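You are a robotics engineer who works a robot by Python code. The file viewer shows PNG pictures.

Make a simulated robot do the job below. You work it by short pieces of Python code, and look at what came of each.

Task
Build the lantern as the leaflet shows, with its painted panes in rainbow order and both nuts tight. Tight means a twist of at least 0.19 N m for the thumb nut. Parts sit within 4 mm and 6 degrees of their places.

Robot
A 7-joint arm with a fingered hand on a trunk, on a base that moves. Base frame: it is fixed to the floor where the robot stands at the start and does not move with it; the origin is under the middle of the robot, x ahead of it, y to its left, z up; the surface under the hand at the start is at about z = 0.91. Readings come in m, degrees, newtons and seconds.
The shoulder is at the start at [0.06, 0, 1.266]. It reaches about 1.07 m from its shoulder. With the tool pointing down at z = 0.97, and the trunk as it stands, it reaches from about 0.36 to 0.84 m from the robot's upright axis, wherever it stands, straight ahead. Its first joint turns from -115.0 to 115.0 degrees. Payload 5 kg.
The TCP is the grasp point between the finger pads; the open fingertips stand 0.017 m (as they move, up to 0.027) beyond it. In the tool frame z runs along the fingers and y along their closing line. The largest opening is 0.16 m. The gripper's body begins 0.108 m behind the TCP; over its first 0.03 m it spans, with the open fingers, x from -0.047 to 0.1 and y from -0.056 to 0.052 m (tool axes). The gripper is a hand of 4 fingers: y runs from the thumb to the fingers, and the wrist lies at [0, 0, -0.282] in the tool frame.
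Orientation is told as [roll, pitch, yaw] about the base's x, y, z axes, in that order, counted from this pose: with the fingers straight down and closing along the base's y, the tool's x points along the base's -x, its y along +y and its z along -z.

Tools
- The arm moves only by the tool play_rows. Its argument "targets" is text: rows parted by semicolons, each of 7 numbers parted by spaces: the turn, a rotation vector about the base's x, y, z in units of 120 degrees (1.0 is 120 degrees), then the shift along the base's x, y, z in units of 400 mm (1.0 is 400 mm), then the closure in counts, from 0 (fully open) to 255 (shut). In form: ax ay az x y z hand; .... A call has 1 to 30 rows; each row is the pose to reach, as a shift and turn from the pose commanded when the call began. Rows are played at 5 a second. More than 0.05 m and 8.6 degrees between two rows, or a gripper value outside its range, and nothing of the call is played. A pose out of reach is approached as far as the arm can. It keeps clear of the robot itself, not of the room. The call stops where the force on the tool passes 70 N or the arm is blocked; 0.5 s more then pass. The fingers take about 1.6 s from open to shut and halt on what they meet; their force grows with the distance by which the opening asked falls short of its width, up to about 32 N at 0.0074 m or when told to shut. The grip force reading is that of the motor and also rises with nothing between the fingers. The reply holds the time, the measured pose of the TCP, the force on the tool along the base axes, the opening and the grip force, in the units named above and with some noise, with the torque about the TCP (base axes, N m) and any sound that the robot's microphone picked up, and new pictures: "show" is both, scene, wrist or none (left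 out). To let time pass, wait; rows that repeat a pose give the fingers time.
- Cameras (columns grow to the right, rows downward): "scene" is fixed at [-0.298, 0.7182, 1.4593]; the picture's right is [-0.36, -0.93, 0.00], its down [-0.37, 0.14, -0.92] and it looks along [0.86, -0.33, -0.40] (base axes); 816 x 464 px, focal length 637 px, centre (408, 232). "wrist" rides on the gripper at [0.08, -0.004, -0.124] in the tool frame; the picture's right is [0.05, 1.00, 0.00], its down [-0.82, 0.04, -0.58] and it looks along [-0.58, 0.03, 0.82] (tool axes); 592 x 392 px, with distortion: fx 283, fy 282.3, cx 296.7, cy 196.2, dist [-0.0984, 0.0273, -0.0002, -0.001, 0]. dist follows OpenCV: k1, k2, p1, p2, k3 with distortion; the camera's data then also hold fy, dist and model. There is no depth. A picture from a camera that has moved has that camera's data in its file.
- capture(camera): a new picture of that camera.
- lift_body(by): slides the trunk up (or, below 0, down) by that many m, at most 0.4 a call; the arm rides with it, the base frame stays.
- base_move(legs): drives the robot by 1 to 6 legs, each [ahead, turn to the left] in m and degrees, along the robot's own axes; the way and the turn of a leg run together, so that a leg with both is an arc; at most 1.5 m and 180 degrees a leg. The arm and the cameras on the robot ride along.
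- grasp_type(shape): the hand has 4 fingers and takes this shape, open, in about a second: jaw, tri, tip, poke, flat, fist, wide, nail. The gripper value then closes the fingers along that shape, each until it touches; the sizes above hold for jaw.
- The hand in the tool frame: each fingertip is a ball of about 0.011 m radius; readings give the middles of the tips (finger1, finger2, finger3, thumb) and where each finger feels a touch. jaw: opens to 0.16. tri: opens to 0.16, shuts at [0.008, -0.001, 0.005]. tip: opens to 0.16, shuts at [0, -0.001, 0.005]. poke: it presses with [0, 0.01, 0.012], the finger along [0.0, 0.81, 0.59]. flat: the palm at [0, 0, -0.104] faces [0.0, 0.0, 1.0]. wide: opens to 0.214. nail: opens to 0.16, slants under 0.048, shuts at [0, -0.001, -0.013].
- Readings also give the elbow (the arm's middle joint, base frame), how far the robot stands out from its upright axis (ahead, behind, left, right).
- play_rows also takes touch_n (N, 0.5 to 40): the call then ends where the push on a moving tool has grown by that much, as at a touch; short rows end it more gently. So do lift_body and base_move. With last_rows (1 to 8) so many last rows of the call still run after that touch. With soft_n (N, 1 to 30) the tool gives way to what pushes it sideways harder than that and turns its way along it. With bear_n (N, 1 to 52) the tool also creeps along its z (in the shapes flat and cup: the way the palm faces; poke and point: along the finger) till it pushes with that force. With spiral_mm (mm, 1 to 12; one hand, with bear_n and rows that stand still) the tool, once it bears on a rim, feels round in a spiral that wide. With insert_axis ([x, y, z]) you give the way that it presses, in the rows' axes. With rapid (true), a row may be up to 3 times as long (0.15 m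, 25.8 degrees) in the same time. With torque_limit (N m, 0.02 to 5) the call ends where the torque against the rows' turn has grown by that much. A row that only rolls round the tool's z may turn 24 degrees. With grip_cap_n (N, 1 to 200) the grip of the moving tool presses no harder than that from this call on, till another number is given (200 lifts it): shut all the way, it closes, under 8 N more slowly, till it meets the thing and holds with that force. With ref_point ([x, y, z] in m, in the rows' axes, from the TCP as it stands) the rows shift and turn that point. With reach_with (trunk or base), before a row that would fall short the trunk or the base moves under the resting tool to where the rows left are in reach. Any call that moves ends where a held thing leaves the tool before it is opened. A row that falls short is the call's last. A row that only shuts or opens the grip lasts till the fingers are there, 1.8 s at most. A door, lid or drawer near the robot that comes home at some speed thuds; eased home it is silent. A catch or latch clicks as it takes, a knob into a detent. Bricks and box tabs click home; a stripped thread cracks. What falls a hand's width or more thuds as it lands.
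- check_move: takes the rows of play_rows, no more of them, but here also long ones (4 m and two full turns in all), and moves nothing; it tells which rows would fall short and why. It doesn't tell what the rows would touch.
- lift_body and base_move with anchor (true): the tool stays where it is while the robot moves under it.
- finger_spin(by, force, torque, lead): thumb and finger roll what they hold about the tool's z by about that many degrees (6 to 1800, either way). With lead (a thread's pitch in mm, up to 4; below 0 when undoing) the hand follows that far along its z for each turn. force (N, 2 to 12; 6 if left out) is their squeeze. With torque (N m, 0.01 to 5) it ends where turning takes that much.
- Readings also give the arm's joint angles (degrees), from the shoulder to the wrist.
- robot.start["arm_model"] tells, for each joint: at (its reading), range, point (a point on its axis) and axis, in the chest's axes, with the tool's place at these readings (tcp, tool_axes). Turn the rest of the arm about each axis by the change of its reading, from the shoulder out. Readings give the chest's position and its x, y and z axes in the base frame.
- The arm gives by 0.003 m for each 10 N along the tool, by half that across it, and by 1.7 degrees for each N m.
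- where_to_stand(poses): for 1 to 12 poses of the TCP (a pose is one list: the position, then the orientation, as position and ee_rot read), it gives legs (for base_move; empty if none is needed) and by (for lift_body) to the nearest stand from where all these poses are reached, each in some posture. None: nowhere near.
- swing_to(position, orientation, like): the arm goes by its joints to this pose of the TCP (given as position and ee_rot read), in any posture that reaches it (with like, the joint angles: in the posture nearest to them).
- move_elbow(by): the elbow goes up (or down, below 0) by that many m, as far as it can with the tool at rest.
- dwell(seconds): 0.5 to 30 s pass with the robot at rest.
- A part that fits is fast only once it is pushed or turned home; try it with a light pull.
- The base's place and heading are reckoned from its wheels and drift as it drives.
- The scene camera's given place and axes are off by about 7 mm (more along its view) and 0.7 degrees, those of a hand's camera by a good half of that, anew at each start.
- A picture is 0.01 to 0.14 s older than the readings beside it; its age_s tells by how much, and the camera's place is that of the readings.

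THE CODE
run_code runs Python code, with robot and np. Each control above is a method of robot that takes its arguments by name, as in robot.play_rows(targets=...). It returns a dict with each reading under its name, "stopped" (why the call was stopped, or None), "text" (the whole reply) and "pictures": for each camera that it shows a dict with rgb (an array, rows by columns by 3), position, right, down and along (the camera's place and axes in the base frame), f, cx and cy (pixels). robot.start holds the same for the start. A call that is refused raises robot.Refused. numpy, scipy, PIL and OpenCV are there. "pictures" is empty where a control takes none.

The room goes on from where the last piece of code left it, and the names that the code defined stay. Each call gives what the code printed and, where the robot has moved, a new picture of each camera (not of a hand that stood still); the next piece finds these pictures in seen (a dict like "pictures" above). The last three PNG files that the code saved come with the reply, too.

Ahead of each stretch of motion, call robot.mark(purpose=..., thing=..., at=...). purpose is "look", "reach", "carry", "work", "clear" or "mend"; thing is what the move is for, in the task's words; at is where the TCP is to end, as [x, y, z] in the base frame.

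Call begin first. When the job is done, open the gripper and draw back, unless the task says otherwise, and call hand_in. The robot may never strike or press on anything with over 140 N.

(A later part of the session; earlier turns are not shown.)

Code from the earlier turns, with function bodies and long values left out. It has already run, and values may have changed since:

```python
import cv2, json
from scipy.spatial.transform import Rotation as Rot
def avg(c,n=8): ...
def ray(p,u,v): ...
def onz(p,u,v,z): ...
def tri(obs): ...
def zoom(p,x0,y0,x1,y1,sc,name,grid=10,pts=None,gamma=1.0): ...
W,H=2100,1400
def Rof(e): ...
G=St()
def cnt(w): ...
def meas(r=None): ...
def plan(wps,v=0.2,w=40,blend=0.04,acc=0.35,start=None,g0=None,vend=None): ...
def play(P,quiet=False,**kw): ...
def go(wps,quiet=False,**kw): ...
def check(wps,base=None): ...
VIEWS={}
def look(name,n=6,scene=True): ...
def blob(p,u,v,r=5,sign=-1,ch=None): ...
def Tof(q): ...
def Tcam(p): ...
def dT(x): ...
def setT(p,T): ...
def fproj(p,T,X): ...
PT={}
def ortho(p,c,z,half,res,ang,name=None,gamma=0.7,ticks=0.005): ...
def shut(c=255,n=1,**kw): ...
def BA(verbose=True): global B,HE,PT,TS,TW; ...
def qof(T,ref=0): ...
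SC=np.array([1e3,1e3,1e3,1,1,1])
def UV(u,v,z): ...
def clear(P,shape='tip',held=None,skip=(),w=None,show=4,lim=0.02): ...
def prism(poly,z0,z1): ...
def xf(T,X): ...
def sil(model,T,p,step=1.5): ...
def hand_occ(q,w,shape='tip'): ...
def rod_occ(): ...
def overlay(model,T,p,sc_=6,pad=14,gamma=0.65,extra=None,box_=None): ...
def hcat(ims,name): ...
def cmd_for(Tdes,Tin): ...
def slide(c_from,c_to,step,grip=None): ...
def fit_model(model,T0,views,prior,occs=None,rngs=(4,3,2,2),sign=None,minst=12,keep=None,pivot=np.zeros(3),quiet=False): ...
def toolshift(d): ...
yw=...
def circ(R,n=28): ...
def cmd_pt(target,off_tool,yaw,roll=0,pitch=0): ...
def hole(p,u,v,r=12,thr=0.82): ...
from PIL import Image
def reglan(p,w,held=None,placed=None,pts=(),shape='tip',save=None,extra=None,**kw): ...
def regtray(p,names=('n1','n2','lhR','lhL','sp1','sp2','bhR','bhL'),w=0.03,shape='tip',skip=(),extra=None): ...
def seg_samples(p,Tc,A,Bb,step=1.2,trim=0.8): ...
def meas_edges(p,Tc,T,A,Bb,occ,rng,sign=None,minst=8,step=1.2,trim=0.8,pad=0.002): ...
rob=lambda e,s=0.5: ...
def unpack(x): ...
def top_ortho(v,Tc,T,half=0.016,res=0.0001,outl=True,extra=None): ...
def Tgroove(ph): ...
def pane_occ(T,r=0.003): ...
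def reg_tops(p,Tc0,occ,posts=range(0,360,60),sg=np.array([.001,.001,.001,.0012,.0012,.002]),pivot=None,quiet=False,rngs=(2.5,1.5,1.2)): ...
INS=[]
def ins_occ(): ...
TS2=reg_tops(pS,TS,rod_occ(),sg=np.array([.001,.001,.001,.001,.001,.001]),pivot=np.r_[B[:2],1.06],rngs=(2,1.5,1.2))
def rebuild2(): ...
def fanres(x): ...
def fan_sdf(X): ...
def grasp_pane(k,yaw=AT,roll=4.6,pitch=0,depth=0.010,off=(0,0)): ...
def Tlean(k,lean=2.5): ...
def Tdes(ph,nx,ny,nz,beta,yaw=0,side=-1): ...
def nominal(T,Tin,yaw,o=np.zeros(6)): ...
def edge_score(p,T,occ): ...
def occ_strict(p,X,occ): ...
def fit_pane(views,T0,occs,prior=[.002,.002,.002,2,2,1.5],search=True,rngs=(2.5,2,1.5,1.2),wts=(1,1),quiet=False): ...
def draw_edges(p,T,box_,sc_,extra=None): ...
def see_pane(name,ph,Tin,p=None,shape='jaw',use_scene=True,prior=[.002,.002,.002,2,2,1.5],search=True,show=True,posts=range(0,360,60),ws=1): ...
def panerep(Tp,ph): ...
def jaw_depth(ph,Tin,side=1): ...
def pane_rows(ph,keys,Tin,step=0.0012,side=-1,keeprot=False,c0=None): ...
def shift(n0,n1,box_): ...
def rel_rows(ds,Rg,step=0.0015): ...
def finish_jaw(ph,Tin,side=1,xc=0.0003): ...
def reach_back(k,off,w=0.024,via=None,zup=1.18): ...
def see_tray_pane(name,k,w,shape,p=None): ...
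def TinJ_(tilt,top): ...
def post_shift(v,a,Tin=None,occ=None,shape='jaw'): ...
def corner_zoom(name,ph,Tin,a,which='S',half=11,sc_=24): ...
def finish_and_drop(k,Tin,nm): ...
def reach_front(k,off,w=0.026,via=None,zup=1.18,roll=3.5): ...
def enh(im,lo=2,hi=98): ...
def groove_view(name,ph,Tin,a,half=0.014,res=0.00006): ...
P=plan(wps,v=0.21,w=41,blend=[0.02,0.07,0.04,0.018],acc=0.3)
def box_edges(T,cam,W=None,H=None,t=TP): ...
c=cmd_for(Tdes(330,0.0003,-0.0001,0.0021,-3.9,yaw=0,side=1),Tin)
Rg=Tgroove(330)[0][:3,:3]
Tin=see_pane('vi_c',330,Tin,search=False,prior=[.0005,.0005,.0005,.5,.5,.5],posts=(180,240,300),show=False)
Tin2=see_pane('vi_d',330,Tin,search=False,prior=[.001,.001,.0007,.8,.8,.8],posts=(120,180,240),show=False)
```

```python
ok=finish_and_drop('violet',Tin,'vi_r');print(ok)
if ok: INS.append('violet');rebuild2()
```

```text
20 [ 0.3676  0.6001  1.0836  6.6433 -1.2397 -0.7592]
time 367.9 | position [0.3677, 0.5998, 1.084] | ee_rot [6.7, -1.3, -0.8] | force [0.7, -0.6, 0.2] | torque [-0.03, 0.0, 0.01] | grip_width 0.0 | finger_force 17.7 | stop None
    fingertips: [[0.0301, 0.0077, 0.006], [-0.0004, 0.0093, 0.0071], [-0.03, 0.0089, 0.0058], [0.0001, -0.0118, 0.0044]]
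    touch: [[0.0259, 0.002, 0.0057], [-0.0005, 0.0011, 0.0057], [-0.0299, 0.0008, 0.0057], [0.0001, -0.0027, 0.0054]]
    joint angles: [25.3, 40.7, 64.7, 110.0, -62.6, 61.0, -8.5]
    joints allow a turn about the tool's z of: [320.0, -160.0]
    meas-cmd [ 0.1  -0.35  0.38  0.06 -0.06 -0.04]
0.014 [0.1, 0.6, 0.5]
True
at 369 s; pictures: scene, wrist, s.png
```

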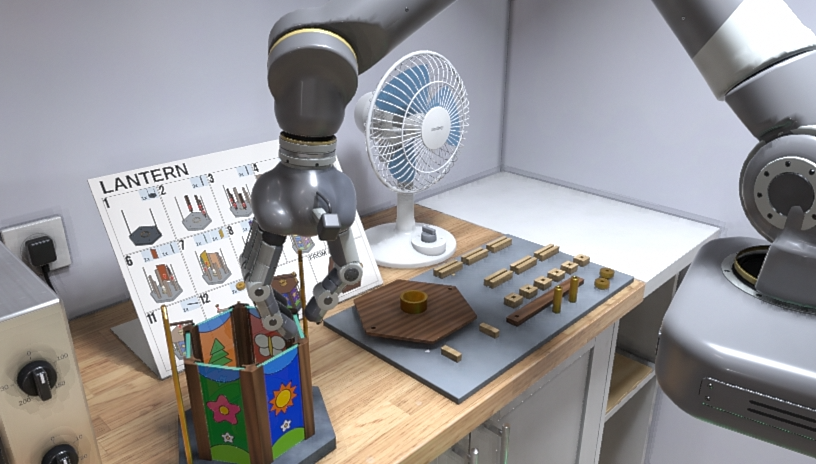

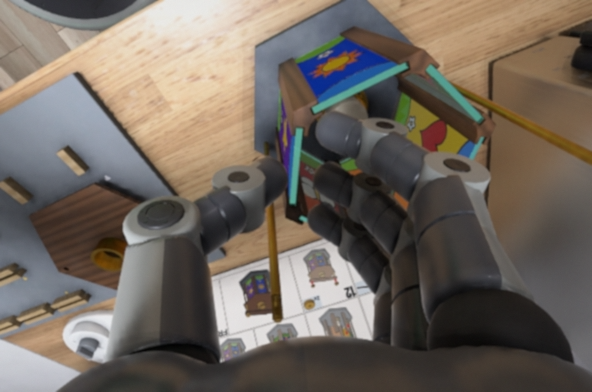

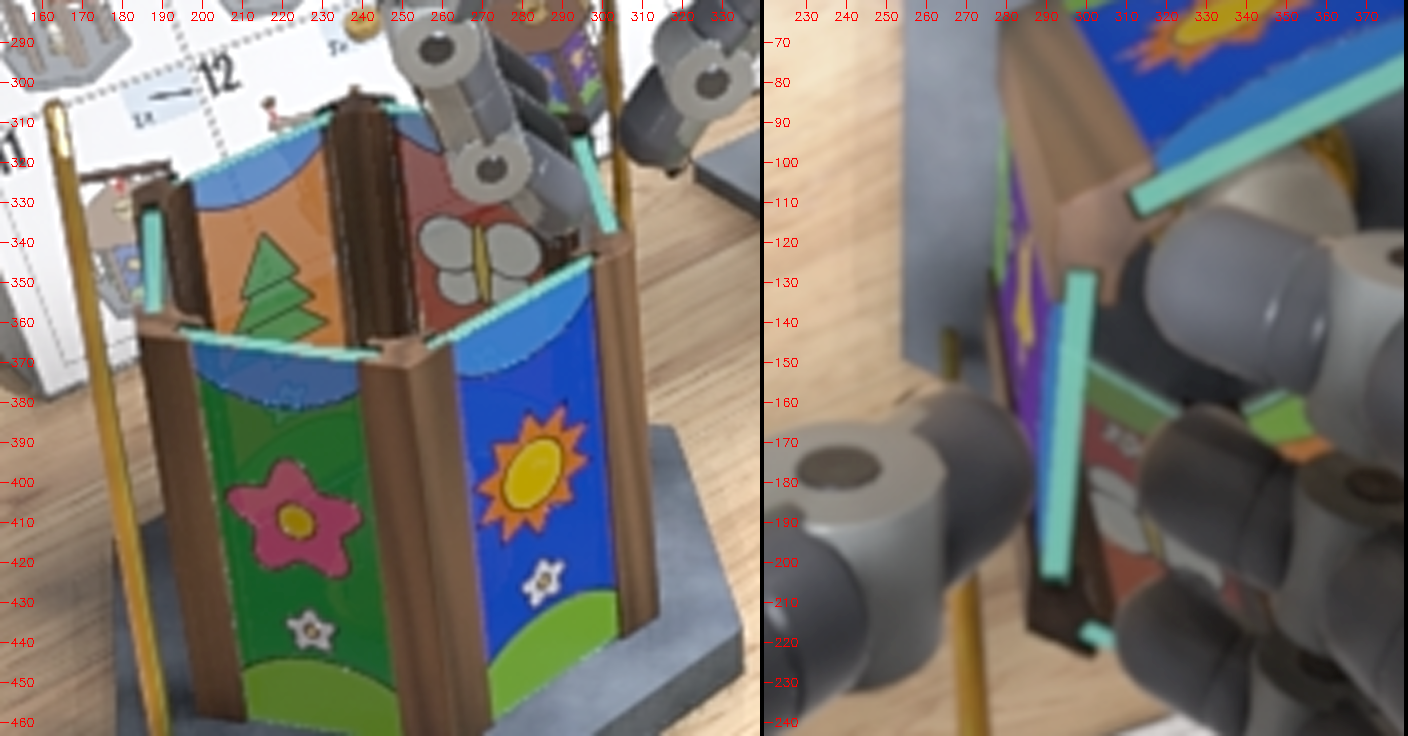

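```python
L0=(PT['lhL']+PT['lhR'])/2
def Troof(c,ang):
    T=np.eye(4);T[:3,:3]=Rot.from_euler('z',ang,degrees=True).as_matrix();T[:3,3]=c;return T
AR=np.degrees(np.arctan2(*(PT['lhR']-PT['lhL'])[1::-1]));print(L0,AR,np.linalg.norm(PT['lhR']-PT['lhL']))
def roofM(R=103.5,t=8,hc=22,rc=22.2): return [prism([(R*np.cos(a),R*np.sin(a)) for a in np.radians(np.arange(0,360,60))],-t,0),prism(circ(rc),0,hc)]
TR0=Troof(L0,AR)
sv=setT(VIEWS['vi_r']['S'],TS2)
def ov2(model,T,p,box_,sc_):
    a=zoom(p,*box_,sc_,None,10,gamma=0.6);x0,y0=max(0,int(box_[0])),max(0,int(box_[1]))
    for m in model:
        for u,v in sil([m],T,p,4)[:,3:5]: cv2.circle(a,(int((u-x0+.5)*sc_),int((v-y0+.5)*sc_)),1,(0,255,255),-1)
    return a
hcat([ov2(roofM(),TR0,sv,(340,265,490,355),10)],'a.png')
v=VIEWS['or_at'];w1=setT(v,Tof(v['true'])@HE);v=VIEWS['vi_c'];w2=setT(v,Tof(v['true'])@HE)
hcat([ov2(roofM(),TR0,w1,(190,240,345,345),6),ov2(roofM(),TR0,w2,(60,120,215,245),5)],'b.png')
v=VIEWS['vi_c'];hcat([zoom(VIEWS['or_at']['S'],150,215,390,385,6,None,0)],'c.png')
```

```text
[0.5614578  0.37971501 0.94038352] -65.95054989785358 0.17814406568263325
at 369 s; pictures: a.png, b.png, c.png
```

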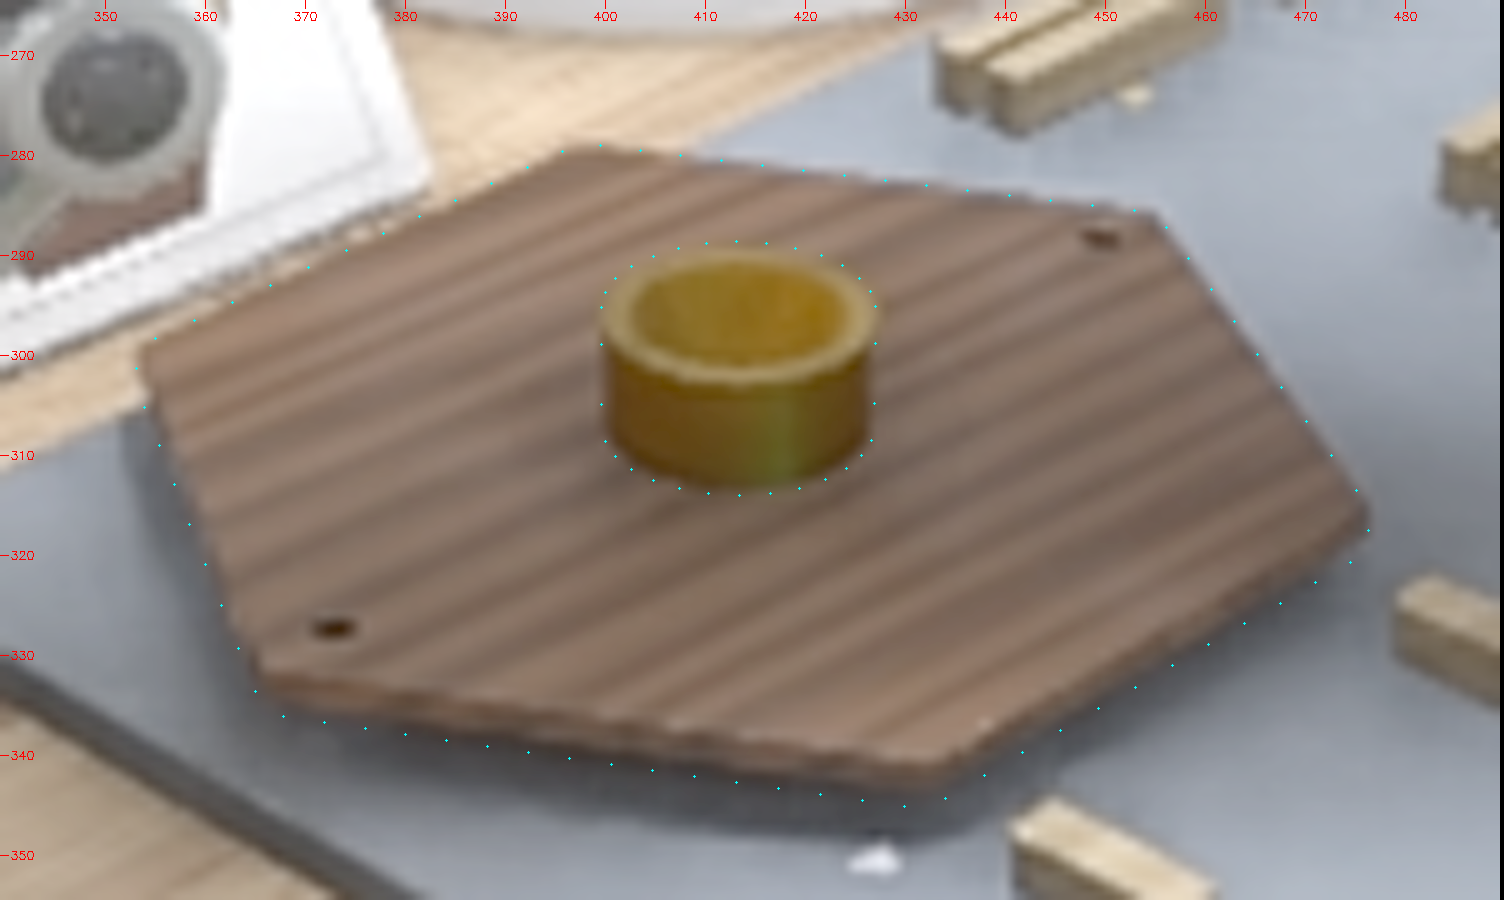

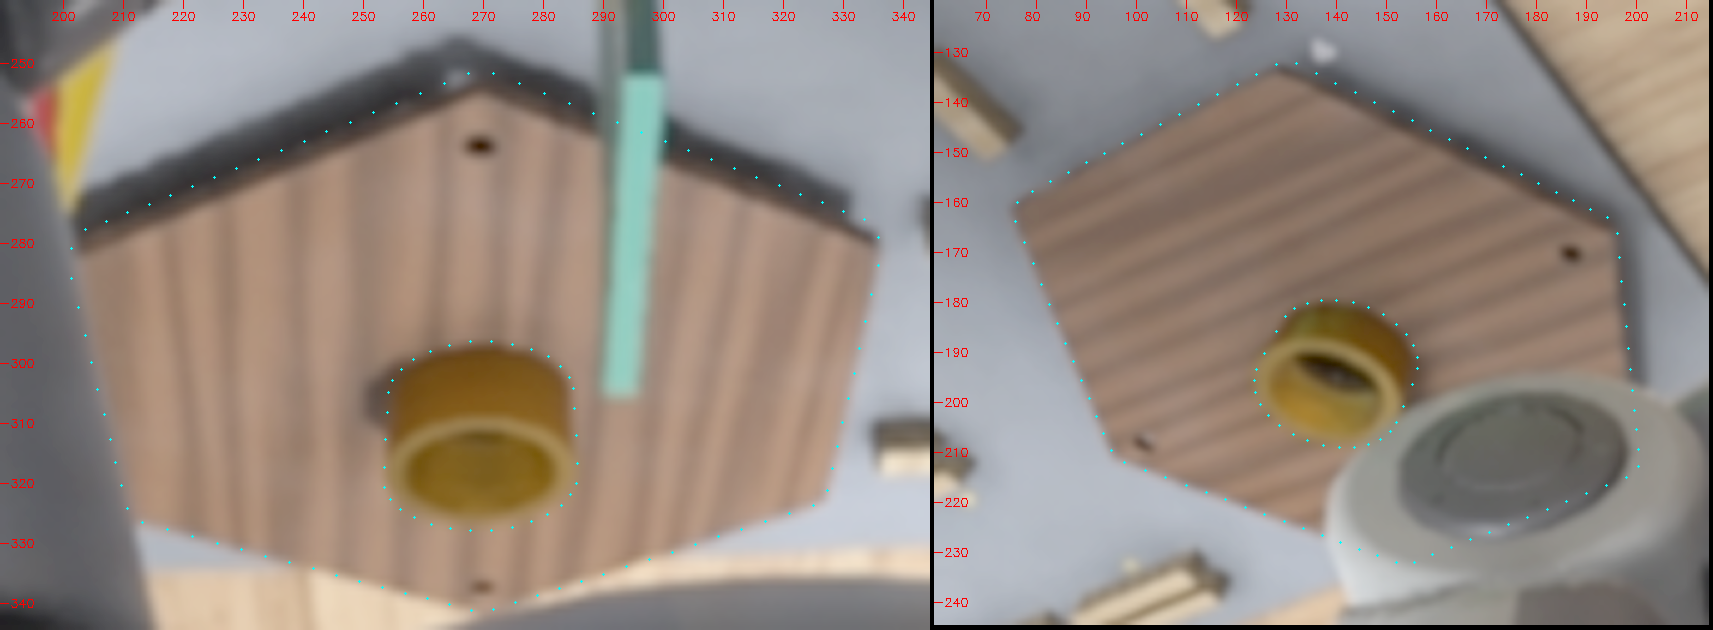

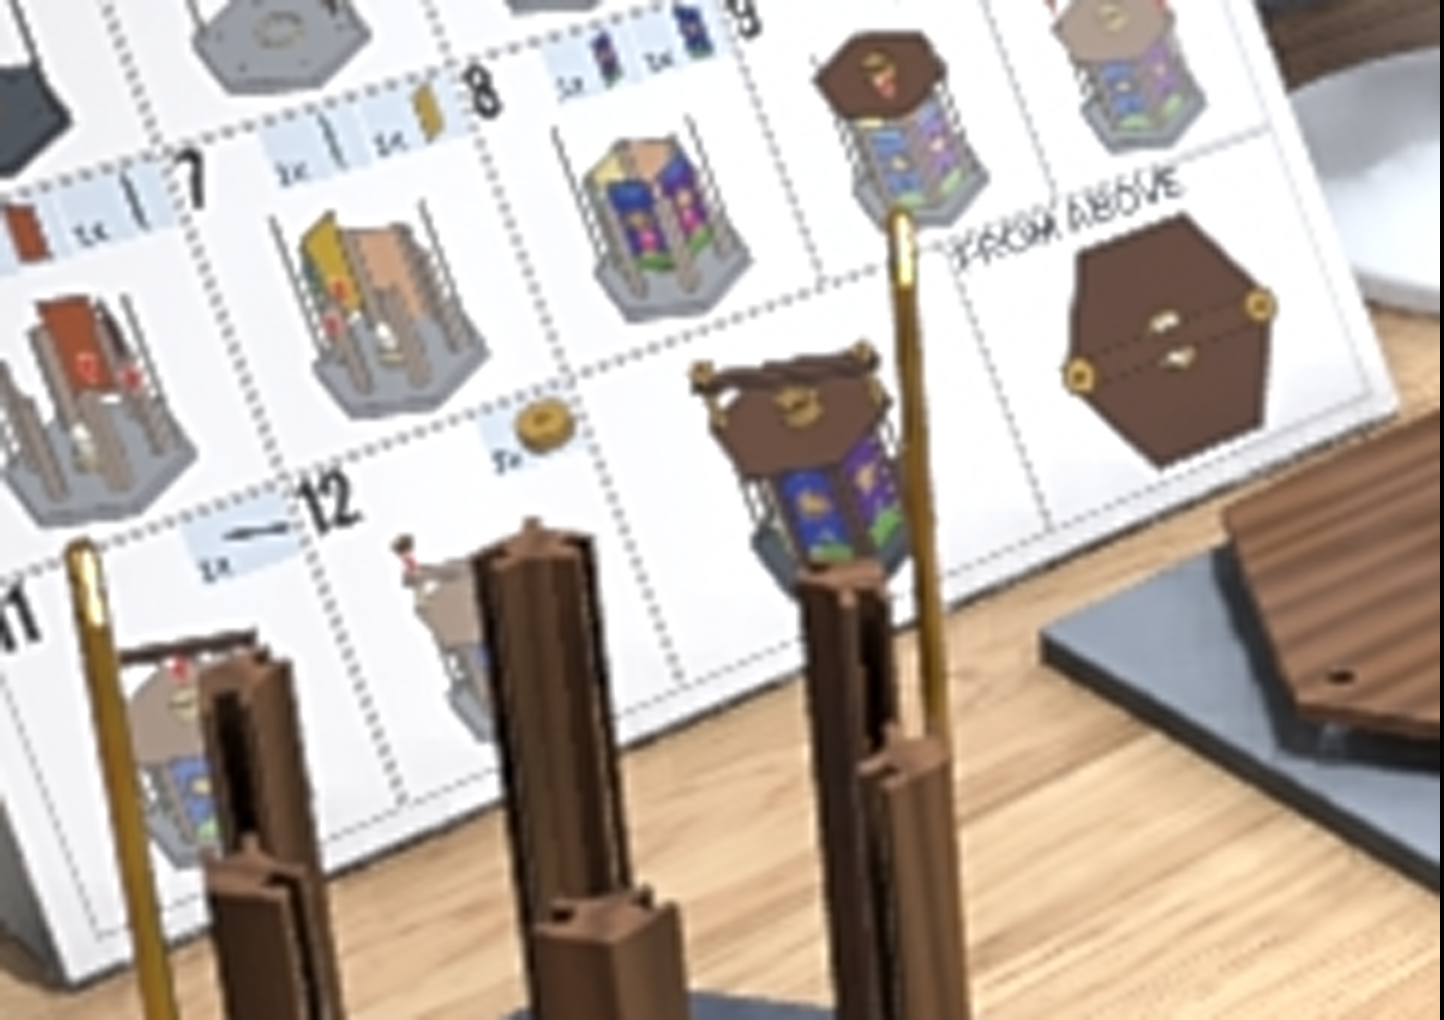

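```python
import inspect
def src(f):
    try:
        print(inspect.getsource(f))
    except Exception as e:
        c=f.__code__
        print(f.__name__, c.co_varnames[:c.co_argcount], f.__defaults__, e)
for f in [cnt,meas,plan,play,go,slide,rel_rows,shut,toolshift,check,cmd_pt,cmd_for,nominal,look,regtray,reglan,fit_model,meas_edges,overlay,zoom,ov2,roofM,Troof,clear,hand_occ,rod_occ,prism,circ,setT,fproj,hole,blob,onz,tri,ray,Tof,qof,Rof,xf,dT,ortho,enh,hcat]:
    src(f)
print(G.cmd,G.grip,G.o,G.true)
print(meas())
```

```text
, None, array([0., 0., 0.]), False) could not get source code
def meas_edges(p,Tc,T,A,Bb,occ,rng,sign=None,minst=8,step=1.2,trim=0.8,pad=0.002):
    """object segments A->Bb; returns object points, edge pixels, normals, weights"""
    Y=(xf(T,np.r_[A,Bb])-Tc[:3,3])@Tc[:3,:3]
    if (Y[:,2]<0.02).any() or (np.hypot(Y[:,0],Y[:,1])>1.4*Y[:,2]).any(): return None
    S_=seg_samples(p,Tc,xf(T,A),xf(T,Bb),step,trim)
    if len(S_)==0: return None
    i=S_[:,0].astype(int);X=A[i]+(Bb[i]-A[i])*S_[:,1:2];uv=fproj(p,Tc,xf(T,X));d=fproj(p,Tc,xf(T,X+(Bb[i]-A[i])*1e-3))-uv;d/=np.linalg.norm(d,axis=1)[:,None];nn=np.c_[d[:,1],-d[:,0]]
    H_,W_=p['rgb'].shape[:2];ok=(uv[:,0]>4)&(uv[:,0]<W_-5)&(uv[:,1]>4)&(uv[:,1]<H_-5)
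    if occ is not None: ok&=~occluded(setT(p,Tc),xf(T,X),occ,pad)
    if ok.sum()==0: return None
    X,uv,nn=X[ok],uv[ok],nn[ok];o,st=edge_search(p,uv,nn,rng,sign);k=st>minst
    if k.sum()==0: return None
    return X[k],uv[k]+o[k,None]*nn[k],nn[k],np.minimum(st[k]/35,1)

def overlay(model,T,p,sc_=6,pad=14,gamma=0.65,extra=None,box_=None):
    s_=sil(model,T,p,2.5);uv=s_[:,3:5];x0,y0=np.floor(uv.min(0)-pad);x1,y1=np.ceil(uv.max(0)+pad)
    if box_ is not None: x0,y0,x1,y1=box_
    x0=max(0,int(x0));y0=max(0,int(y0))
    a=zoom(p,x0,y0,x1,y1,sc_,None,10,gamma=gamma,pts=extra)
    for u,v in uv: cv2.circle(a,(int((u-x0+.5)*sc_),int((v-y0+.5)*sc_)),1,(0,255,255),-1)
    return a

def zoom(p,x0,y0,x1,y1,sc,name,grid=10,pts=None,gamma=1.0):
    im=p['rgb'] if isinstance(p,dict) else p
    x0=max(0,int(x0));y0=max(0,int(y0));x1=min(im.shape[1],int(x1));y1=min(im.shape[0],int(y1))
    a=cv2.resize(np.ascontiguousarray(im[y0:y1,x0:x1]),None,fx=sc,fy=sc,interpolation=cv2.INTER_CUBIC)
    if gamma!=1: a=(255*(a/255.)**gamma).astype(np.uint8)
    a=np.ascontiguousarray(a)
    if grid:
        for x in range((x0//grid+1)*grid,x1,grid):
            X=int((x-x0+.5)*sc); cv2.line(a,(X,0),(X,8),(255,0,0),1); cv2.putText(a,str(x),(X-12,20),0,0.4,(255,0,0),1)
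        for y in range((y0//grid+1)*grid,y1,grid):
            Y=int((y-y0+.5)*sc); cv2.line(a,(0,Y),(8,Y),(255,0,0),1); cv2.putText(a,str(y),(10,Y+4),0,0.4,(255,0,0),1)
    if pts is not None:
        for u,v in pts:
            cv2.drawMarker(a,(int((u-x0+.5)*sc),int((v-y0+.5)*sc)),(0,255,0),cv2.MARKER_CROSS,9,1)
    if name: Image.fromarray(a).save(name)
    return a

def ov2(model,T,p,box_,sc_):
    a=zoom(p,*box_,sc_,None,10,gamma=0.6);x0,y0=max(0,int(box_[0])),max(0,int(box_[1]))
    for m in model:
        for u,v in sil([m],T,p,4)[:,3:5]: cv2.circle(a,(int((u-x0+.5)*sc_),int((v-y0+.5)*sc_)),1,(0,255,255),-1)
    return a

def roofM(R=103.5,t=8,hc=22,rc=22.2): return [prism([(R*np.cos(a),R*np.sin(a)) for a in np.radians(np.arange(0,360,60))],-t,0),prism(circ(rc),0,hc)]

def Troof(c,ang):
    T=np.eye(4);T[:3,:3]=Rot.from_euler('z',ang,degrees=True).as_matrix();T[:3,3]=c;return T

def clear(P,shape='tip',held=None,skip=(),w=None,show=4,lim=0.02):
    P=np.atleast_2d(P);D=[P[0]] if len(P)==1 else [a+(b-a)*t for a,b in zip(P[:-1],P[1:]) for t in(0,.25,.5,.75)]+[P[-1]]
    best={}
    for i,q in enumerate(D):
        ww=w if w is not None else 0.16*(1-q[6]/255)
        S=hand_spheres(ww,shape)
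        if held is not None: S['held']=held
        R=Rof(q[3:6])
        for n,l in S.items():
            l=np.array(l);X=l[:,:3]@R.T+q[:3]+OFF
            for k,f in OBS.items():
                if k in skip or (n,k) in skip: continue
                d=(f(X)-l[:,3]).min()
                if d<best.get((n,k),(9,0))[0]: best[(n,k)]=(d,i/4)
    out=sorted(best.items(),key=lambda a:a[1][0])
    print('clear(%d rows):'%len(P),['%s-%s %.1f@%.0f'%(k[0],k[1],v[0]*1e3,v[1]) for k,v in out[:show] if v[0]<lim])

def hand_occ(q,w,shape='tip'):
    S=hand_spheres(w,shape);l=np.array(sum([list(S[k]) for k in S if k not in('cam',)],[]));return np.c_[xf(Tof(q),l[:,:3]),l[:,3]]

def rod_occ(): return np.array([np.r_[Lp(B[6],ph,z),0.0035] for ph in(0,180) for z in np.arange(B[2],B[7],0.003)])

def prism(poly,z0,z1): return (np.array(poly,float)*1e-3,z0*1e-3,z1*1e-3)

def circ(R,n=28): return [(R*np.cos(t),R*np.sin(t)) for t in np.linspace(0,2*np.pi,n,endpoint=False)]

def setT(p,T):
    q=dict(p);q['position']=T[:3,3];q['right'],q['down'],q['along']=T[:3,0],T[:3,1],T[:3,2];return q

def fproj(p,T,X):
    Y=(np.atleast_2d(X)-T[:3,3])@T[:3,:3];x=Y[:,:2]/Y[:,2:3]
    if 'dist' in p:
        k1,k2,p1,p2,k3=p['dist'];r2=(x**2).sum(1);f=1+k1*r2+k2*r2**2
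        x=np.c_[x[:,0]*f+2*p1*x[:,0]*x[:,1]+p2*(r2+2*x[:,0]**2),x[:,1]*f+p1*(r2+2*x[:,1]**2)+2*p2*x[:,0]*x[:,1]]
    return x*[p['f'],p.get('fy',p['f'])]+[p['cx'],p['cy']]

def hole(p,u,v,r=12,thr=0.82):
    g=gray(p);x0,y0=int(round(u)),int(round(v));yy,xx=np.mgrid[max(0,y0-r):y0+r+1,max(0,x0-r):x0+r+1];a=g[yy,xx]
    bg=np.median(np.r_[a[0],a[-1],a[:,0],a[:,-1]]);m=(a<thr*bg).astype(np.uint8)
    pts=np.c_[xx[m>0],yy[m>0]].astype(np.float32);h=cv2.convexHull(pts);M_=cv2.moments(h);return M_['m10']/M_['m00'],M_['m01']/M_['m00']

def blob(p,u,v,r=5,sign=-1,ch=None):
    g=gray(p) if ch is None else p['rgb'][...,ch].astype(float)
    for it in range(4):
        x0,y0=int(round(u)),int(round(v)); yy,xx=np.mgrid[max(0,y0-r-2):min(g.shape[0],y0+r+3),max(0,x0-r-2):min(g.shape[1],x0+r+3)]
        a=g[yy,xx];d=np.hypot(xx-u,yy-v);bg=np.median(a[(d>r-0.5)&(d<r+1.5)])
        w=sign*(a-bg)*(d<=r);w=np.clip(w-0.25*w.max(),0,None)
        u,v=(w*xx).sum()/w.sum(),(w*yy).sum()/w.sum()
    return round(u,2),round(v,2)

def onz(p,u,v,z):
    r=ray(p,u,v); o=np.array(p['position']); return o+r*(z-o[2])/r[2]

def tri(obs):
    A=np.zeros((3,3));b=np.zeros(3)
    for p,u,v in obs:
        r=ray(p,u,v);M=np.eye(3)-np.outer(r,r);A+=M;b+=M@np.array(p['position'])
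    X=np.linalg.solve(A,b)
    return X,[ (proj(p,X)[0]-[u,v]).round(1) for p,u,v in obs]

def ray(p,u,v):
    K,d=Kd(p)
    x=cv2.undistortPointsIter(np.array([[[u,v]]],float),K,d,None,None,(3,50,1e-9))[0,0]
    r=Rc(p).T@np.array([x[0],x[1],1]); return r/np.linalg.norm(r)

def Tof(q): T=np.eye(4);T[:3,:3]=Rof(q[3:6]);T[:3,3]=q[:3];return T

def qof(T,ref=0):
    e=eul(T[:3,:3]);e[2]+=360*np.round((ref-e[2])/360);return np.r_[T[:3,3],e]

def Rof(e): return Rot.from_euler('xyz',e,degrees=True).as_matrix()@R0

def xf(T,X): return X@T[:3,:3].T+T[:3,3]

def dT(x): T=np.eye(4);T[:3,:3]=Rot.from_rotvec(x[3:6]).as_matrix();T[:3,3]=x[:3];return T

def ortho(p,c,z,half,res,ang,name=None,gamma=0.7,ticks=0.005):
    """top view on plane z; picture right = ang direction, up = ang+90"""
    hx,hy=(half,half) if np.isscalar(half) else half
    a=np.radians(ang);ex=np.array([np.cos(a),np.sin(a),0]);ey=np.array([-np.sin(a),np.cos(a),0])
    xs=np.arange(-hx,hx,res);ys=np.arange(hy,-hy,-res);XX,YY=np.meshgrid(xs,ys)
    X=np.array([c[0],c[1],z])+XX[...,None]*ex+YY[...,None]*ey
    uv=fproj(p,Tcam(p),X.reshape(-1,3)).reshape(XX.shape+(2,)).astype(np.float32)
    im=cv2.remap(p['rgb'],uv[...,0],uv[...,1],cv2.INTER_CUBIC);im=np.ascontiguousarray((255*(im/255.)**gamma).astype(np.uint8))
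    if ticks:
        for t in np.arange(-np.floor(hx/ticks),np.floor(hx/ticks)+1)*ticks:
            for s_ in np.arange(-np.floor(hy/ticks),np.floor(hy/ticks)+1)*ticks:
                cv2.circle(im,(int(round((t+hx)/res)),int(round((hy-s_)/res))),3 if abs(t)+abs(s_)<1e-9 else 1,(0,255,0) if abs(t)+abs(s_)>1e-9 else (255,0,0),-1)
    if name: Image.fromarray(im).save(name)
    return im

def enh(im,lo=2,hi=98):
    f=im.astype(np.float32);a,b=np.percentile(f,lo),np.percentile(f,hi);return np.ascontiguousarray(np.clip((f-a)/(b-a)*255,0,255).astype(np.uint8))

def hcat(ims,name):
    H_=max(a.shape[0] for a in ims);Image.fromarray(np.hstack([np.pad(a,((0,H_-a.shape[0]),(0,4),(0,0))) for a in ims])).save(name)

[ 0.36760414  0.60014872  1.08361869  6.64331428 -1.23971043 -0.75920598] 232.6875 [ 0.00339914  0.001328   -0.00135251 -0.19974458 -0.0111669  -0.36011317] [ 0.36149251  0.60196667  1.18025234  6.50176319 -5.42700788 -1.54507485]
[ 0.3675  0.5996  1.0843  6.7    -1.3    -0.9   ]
at 369 s; pictures: none, as the robot has not moved
```

```python
print(list(VIEWS.keys()))
s=avg('scene',6)
Image.fromarray(cv2.resize(np.clip(s['rgb'],0,255).astype(np.uint8),None,fx=2,fy=2,interpolation=cv2.INTER_CUBIC)).save('s.png')
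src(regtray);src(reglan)
```

```text
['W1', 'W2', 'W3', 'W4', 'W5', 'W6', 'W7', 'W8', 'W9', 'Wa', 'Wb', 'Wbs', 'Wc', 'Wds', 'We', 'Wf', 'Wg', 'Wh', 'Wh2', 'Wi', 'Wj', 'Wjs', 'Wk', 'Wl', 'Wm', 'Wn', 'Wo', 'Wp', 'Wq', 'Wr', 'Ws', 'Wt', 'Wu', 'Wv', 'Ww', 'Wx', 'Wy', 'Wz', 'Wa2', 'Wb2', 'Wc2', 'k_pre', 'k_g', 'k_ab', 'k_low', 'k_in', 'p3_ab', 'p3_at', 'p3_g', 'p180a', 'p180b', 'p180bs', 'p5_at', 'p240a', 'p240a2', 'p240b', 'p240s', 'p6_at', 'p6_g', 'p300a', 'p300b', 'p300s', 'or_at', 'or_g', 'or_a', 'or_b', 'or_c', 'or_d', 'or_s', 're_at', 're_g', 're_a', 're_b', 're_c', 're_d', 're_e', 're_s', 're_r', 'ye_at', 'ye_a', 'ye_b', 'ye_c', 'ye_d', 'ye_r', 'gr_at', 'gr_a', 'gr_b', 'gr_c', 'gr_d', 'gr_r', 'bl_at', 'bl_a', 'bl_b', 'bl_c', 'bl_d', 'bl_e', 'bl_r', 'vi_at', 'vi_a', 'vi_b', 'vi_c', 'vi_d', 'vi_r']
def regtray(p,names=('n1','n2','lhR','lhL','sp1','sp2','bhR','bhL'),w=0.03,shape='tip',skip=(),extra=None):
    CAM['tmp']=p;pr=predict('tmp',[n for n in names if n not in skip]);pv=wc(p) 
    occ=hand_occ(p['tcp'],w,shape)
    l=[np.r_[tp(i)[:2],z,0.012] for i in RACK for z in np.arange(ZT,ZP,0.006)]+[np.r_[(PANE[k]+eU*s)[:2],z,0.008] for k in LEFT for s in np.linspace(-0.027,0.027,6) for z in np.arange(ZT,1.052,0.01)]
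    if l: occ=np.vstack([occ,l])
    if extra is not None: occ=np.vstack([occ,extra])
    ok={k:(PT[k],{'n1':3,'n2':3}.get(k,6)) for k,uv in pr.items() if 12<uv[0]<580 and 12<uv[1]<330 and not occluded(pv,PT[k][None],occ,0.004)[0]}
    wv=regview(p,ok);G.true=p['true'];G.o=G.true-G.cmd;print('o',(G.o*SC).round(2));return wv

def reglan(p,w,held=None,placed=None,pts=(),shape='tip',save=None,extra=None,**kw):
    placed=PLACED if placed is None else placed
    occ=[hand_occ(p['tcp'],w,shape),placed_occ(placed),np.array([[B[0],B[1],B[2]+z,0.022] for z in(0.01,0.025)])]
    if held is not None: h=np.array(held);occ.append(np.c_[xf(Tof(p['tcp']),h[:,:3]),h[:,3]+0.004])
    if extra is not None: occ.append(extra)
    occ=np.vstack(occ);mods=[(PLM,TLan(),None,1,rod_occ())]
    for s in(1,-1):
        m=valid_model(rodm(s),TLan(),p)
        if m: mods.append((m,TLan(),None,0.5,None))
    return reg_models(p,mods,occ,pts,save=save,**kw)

at 369 s; pictures: s.png
```

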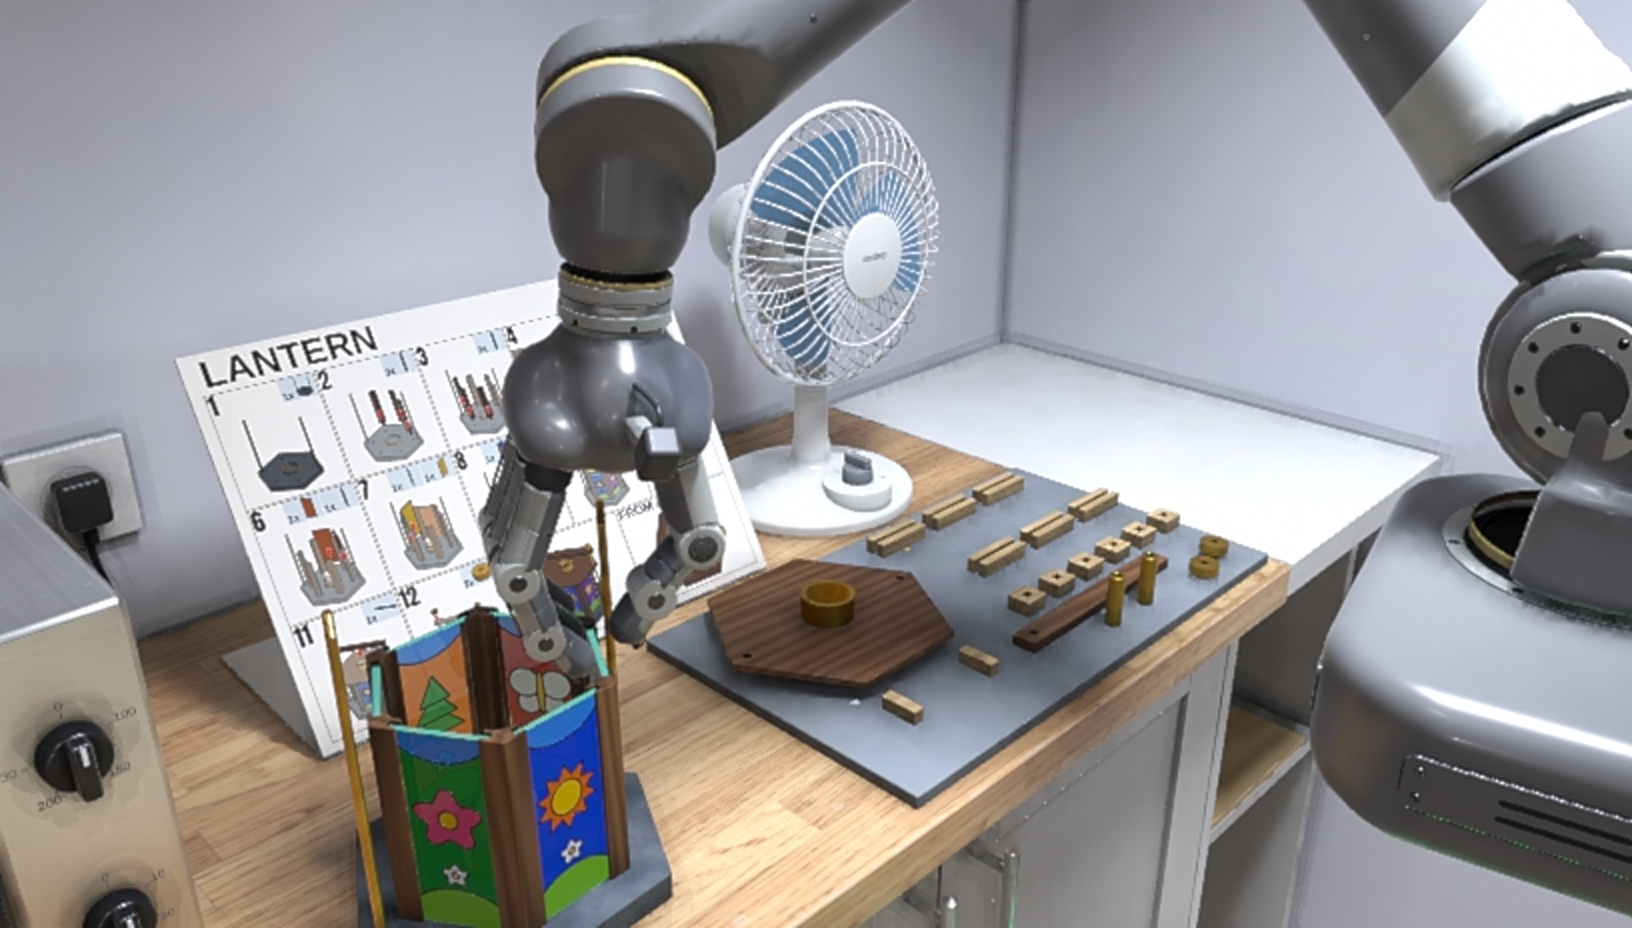

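```python
Xl=UV(0.27,0.83,0.98)
l=[]
for k,p in VIEWS.items():
    try:
        T=Tcam(p);Y=(Xl-T[:3,3])@T[:3,:3]
        uv=fproj(p,T,Xl)[0]
        if Y[2]>0 and 0<uv[0]<592 and 0<uv[1]<392 and np.hypot(Y[0],Y[1])<1.3*Y[2]: l.append((round(float(np.linalg.norm(Y)),3),k,uv.round(0)))
    except Exception as e: pass
l.sort(key=lambda a:a[0]);print(l[:30])
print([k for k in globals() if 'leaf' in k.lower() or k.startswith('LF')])
s0=robot.start['pictures']['scene']
zoom(s0,80,130,400,390,5,'a.png',0)
```

```text
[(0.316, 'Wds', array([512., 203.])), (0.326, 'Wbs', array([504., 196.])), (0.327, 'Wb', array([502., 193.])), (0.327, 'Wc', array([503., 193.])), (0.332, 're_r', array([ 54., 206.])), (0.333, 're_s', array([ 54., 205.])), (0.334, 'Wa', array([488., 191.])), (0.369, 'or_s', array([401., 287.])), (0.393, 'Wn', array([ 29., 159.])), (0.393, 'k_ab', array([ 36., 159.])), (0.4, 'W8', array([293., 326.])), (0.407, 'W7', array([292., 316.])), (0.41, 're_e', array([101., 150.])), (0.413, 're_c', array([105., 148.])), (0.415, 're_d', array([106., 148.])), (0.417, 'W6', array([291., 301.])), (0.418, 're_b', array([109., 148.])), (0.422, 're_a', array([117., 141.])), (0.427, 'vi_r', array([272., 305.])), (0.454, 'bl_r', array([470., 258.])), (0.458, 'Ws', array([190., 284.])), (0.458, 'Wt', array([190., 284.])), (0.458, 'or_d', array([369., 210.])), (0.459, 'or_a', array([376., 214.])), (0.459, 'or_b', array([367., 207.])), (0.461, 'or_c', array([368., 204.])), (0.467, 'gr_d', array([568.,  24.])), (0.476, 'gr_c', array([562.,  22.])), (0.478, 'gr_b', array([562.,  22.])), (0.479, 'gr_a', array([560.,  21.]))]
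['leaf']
at 369 s; pictures: a.png
```

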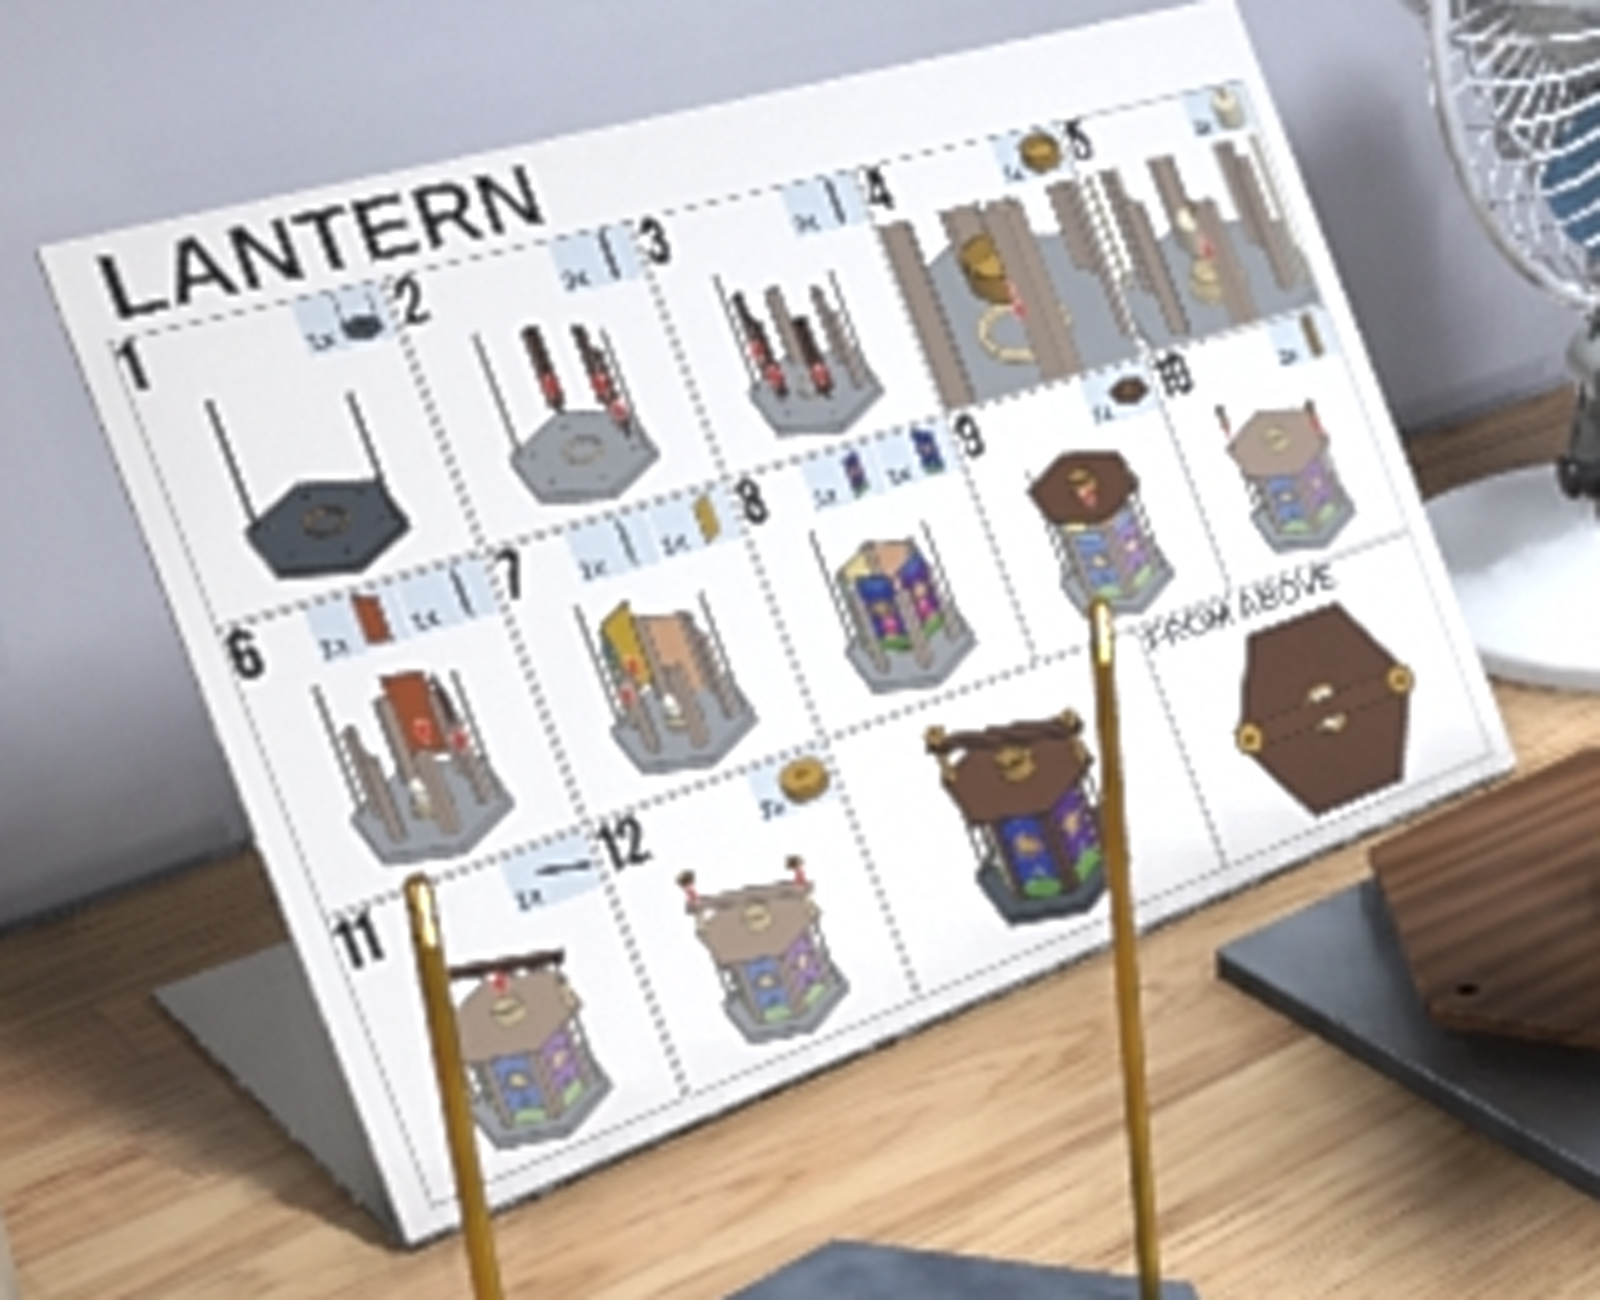

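```python
seen_=set()
for Q,kw,r in G.log[-120:]:
    t=np.array(r['fingertips']);k=round(r['opening'],2)
    if k not in seen_ or True:
        key=(k,round(t[0][1],2))
        if key in seen_: continue
        seen_.add(key);print(r['opening'],t.round(4).tolist())
print(G.last['text'])
rebuild2()
yw=-35.7
W=[np.r_[G.cmd[:2],1.172,G.cmd[3:],G.grip],np.r_[0.47,0.47,1.19,0,0,-22,cnt(0.05)],np.r_[L0[:2],1.07,0,0,yw,cnt(0.07)],np.r_[L0[:2],1.0,0,0,yw,cnt(0.07)]]
P=plan(W,v=0.2,w=40,blend=[0.02,0.06,0.04])
clear(P,'jaw',show=8,lim=0.03);print(len(P))
check(W)
```

```text
Traceback (most recent call last):
  File "code189", line 3, in <module>
    t=np.array(r['fingertips']);k=round(r['opening'],2)
                                        ~^^^^^^^^^^^
KeyError: 'opening'
at 369 s; pictures: none, as the robot has not moved
```

```python
print(G.last.keys())
print(G.last['text'])
seen_=set()
for Q,kw,r in G.log[-150:]:
    t=np.array(r['fingertips']);key=(round(t[1][1],2),round(t[0][1],1))
    if key in seen_: continue
    seen_.add(key);print(t.round(4).tolist())
rebuild2()
yw=-35.7
W=[np.r_[G.cmd[:2],1.172,G.cmd[3:],G.grip],np.r_[0.47,0.47,1.19,0,0,-22,cnt(0.05)],np.r_[L0[:2],1.07,0,0,yw,cnt(0.07)],np.r_[L0[:2],1.0,0,0,yw,cnt(0.07)]]
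P=plan(W,v=0.2,w=40,blend=[0.02,0.06,0.04])
clear(P,'jaw',show=8,lim=0.03);print(len(P))
check(W)
```

```text
dict_keys(['stopped', 'text', 'time', 'position', 'ee_rot', 'force', 'mean force', 'torque', 'grip_width', 'finger_force', 'shape', 'fingertips', 'joint angles', 'elbow', "joints allow a turn about the tool's z of", 'trunk travel left (down, up)', 'robot x, y, heading', 'stands out', 'chest position', 'chest axes', 'pictures'])
time: 369.1
position: [0.3675, 0.5996, 1.0843]
ee_rot: [6.7, -1.3, -0.9]
force: [0.1, 0.6, 0.5]
mean force: [0.14, 0.17, -0.59]
torque: [0.01, -0.01, -0.02]
grip_width: 0.014
finger_force: 0.0
shape: jaw
fingertips: [[0.0298, 0.0171, 0.0056], [-0.0002, 0.0184, 0.0059], [-0.0305, 0.0168, 0.0069], [-0.0003, -0.02, 0.0045]]
joint angles: [25.3, 40.6, 64.7, 110.0, -62.6, 61.1, -8.5]
elbow: [0.3678, 0.2161, 1.5465]
joints allow a turn about the tool's z of: [320.0, -160.0]
trunk travel left (down, up): [-0.871, 0.119]
robot x, y, heading: [0.063, 0.0944, 36.5]
stands out: [0.614, 0.302, 0.345, 0.345]
chest position: [0.0682, 0.0953, 1.262]
chest axes: [[0.8048, 0.5936, -0.0001], [-0.5936, 0.8048, -0.0001], [0.0, 0.0001, 1.0]]
[[0.0294, 0.1187, -0.0095], [-0.0002, 0.0457, 0.0058], [-0.0307, 0.125, -0.0153], [-0.0005, -0.0481, 0.0039]]
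[[0.0304, 0.1216, -0.0126], [0.0005, 0.0331, 0.0058], [-0.0299, 0.1175, -0.0097], [0.0002, -0.0361, 0.0042]]
[[0.0302, 0.1179, -0.0087], [-0.0006, 0.0237, 0.0061], [-0.0301, 0.1242, -0.0146], [0.0, -0.0275, 0.0034]]
[[0.03, 0.1078, -0.0024], [0.0002, 0.0148, 0.0052], [-0.0301, 0.1112, -0.0052], [0.0003, -0.015, 0.0032]]
[[0.0305, 0.1042, 0.0014], [-0.0003, 0.0045, -0.0002], [-0.0302, 0.1086, -0.0017], [-0.0006, -0.0136, 0.0009]]
[[0.0301, 0.124, -0.0151], [0.0007, 0.0398, 0.0057], [-0.03, 0.1236, -0.0151], [-0.0003, -0.0432, 0.0034]]
[[0.03, 0.0214, 0.0056], [0.0, 0.0224, 0.0061], [-0.0305, 0.0227, 0.0062], [0.0, -0.0257, 0.004]]
[[0.0298, 0.0102, 0.006], [0.0003, 0.0101, 0.0065], [-0.0301, 0.0096, 0.0057], [0.0004, -0.0119, 0.0033]]
clear(15 rows): ['f1-p300 12.1@0', 'f1-in_blue 13.8@0', 'f3-p0 16.0@0', 'thumb-in_violet 17.7@0', 'f2-in_violet 18.0@0', 'f1-in_violet 18.1@0', 'f3-in_violet 19.0@0', 'f2-p300 19.5@0']
15
every row is in reach
fingertips at the last pose, as now bent (base frame): [[0.548, 0.411, 0.994], [0.573, 0.395, 0.994], [0.596, 0.376, 0.993], [0.55, 0.364, 0.996]]
at 369 s; pictures: scene, wrist
```

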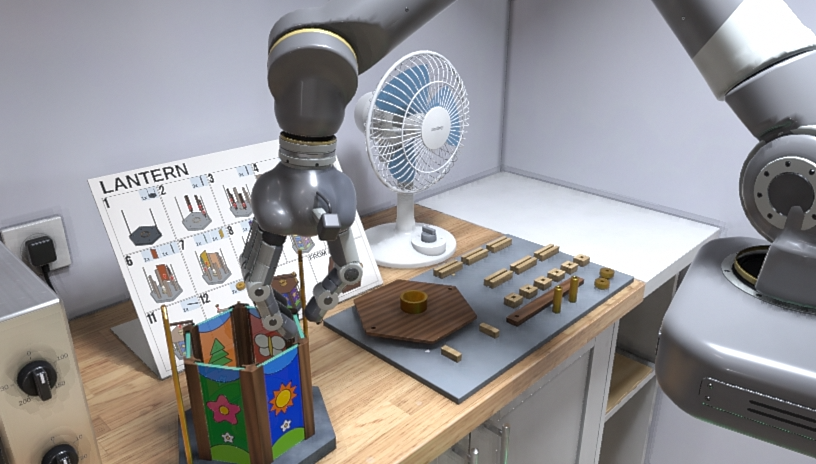

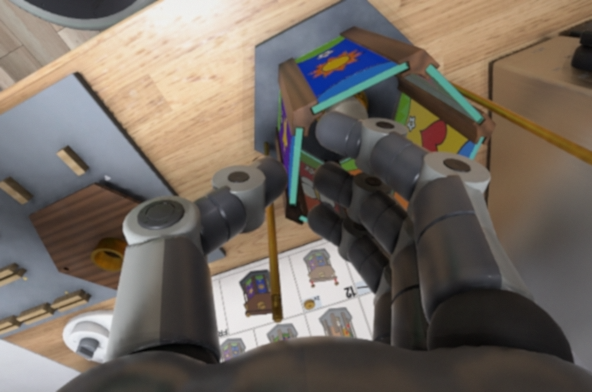

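```python
robot.mark(purpose='reach',thing='roof',at=[float(L0[0]),float(L0[1]),0.96])
W=[np.r_[G.cmd[:2],1.175,G.cmd[3:],G.grip],np.r_[0.47,0.47,1.19,0,0,-22,cnt(0.05)],np.r_[L0[:2],1.07,0,0,yw,cnt(0.07)],np.r_[L0[:2],0.995,0,0,yw,cnt(0.07)]]
P=plan(W,v=0.2,w=40,blend=[0.02,0.06,0.04])
r=play(P)
p=look('rf_at')
wv=regtray(p,w=0.07,shape='jaw')
Image.fromarray(cv2.resize(np.clip(p['rgb'],0,255).astype(np.uint8),None,fx=2.5,fy=2.5,interpolation=cv2.INTER_CUBIC)).save('w.png')
print(G.true)
```

```text
time 372.7 | position [0.5638, 0.3789, 0.9939] | ee_rot [-0.3, 0.2, -36.1] | force [0.1, 0.0, 0.2] | torque [-0.03, 0.05, -0.02] | grip_width 0.0686 | finger_force 0.0 | stop None
    fingertips: [[0.0307, 0.0449, 0.0065], [-0.0004, 0.0451, 0.0059], [-0.0297, 0.0441, 0.0067], [0.0002, -0.0463, 0.004]]
    joint angles: [47.3, 45.8, 51.1, 109.8, -62.8, 57.2, -3.4]
    joints allow a turn about the tool's z of: [300.0, -170.0]
    meas-cmd [ 2.34 -0.82 -1.1  -0.3   0.2  -0.4 ]
reg [-1.4  -0.42  0.91] [ 0.03 -0.03  0.05] {'n1': (0.3, 0.1), 'n2': (0.4, 0.1), 'lhR': (0.8, -0.5), 'lhL': (-0.0, 0.6), 'sp1': (-0.1, -0.3), 'sp2': (-0.2, -0.1), 'bhR': (-0.1, 0.7), 'bhL': (-0.6, -0.1)}
o [ 3.22 -1.98 -2.01 -0.33  0.17 -0.45]
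[  0.56467419   0.37773106   0.99299234  -0.33496399   0.16789694
 -36.14981068]
at 373 s; pictures: scene, wrist, w.png
```

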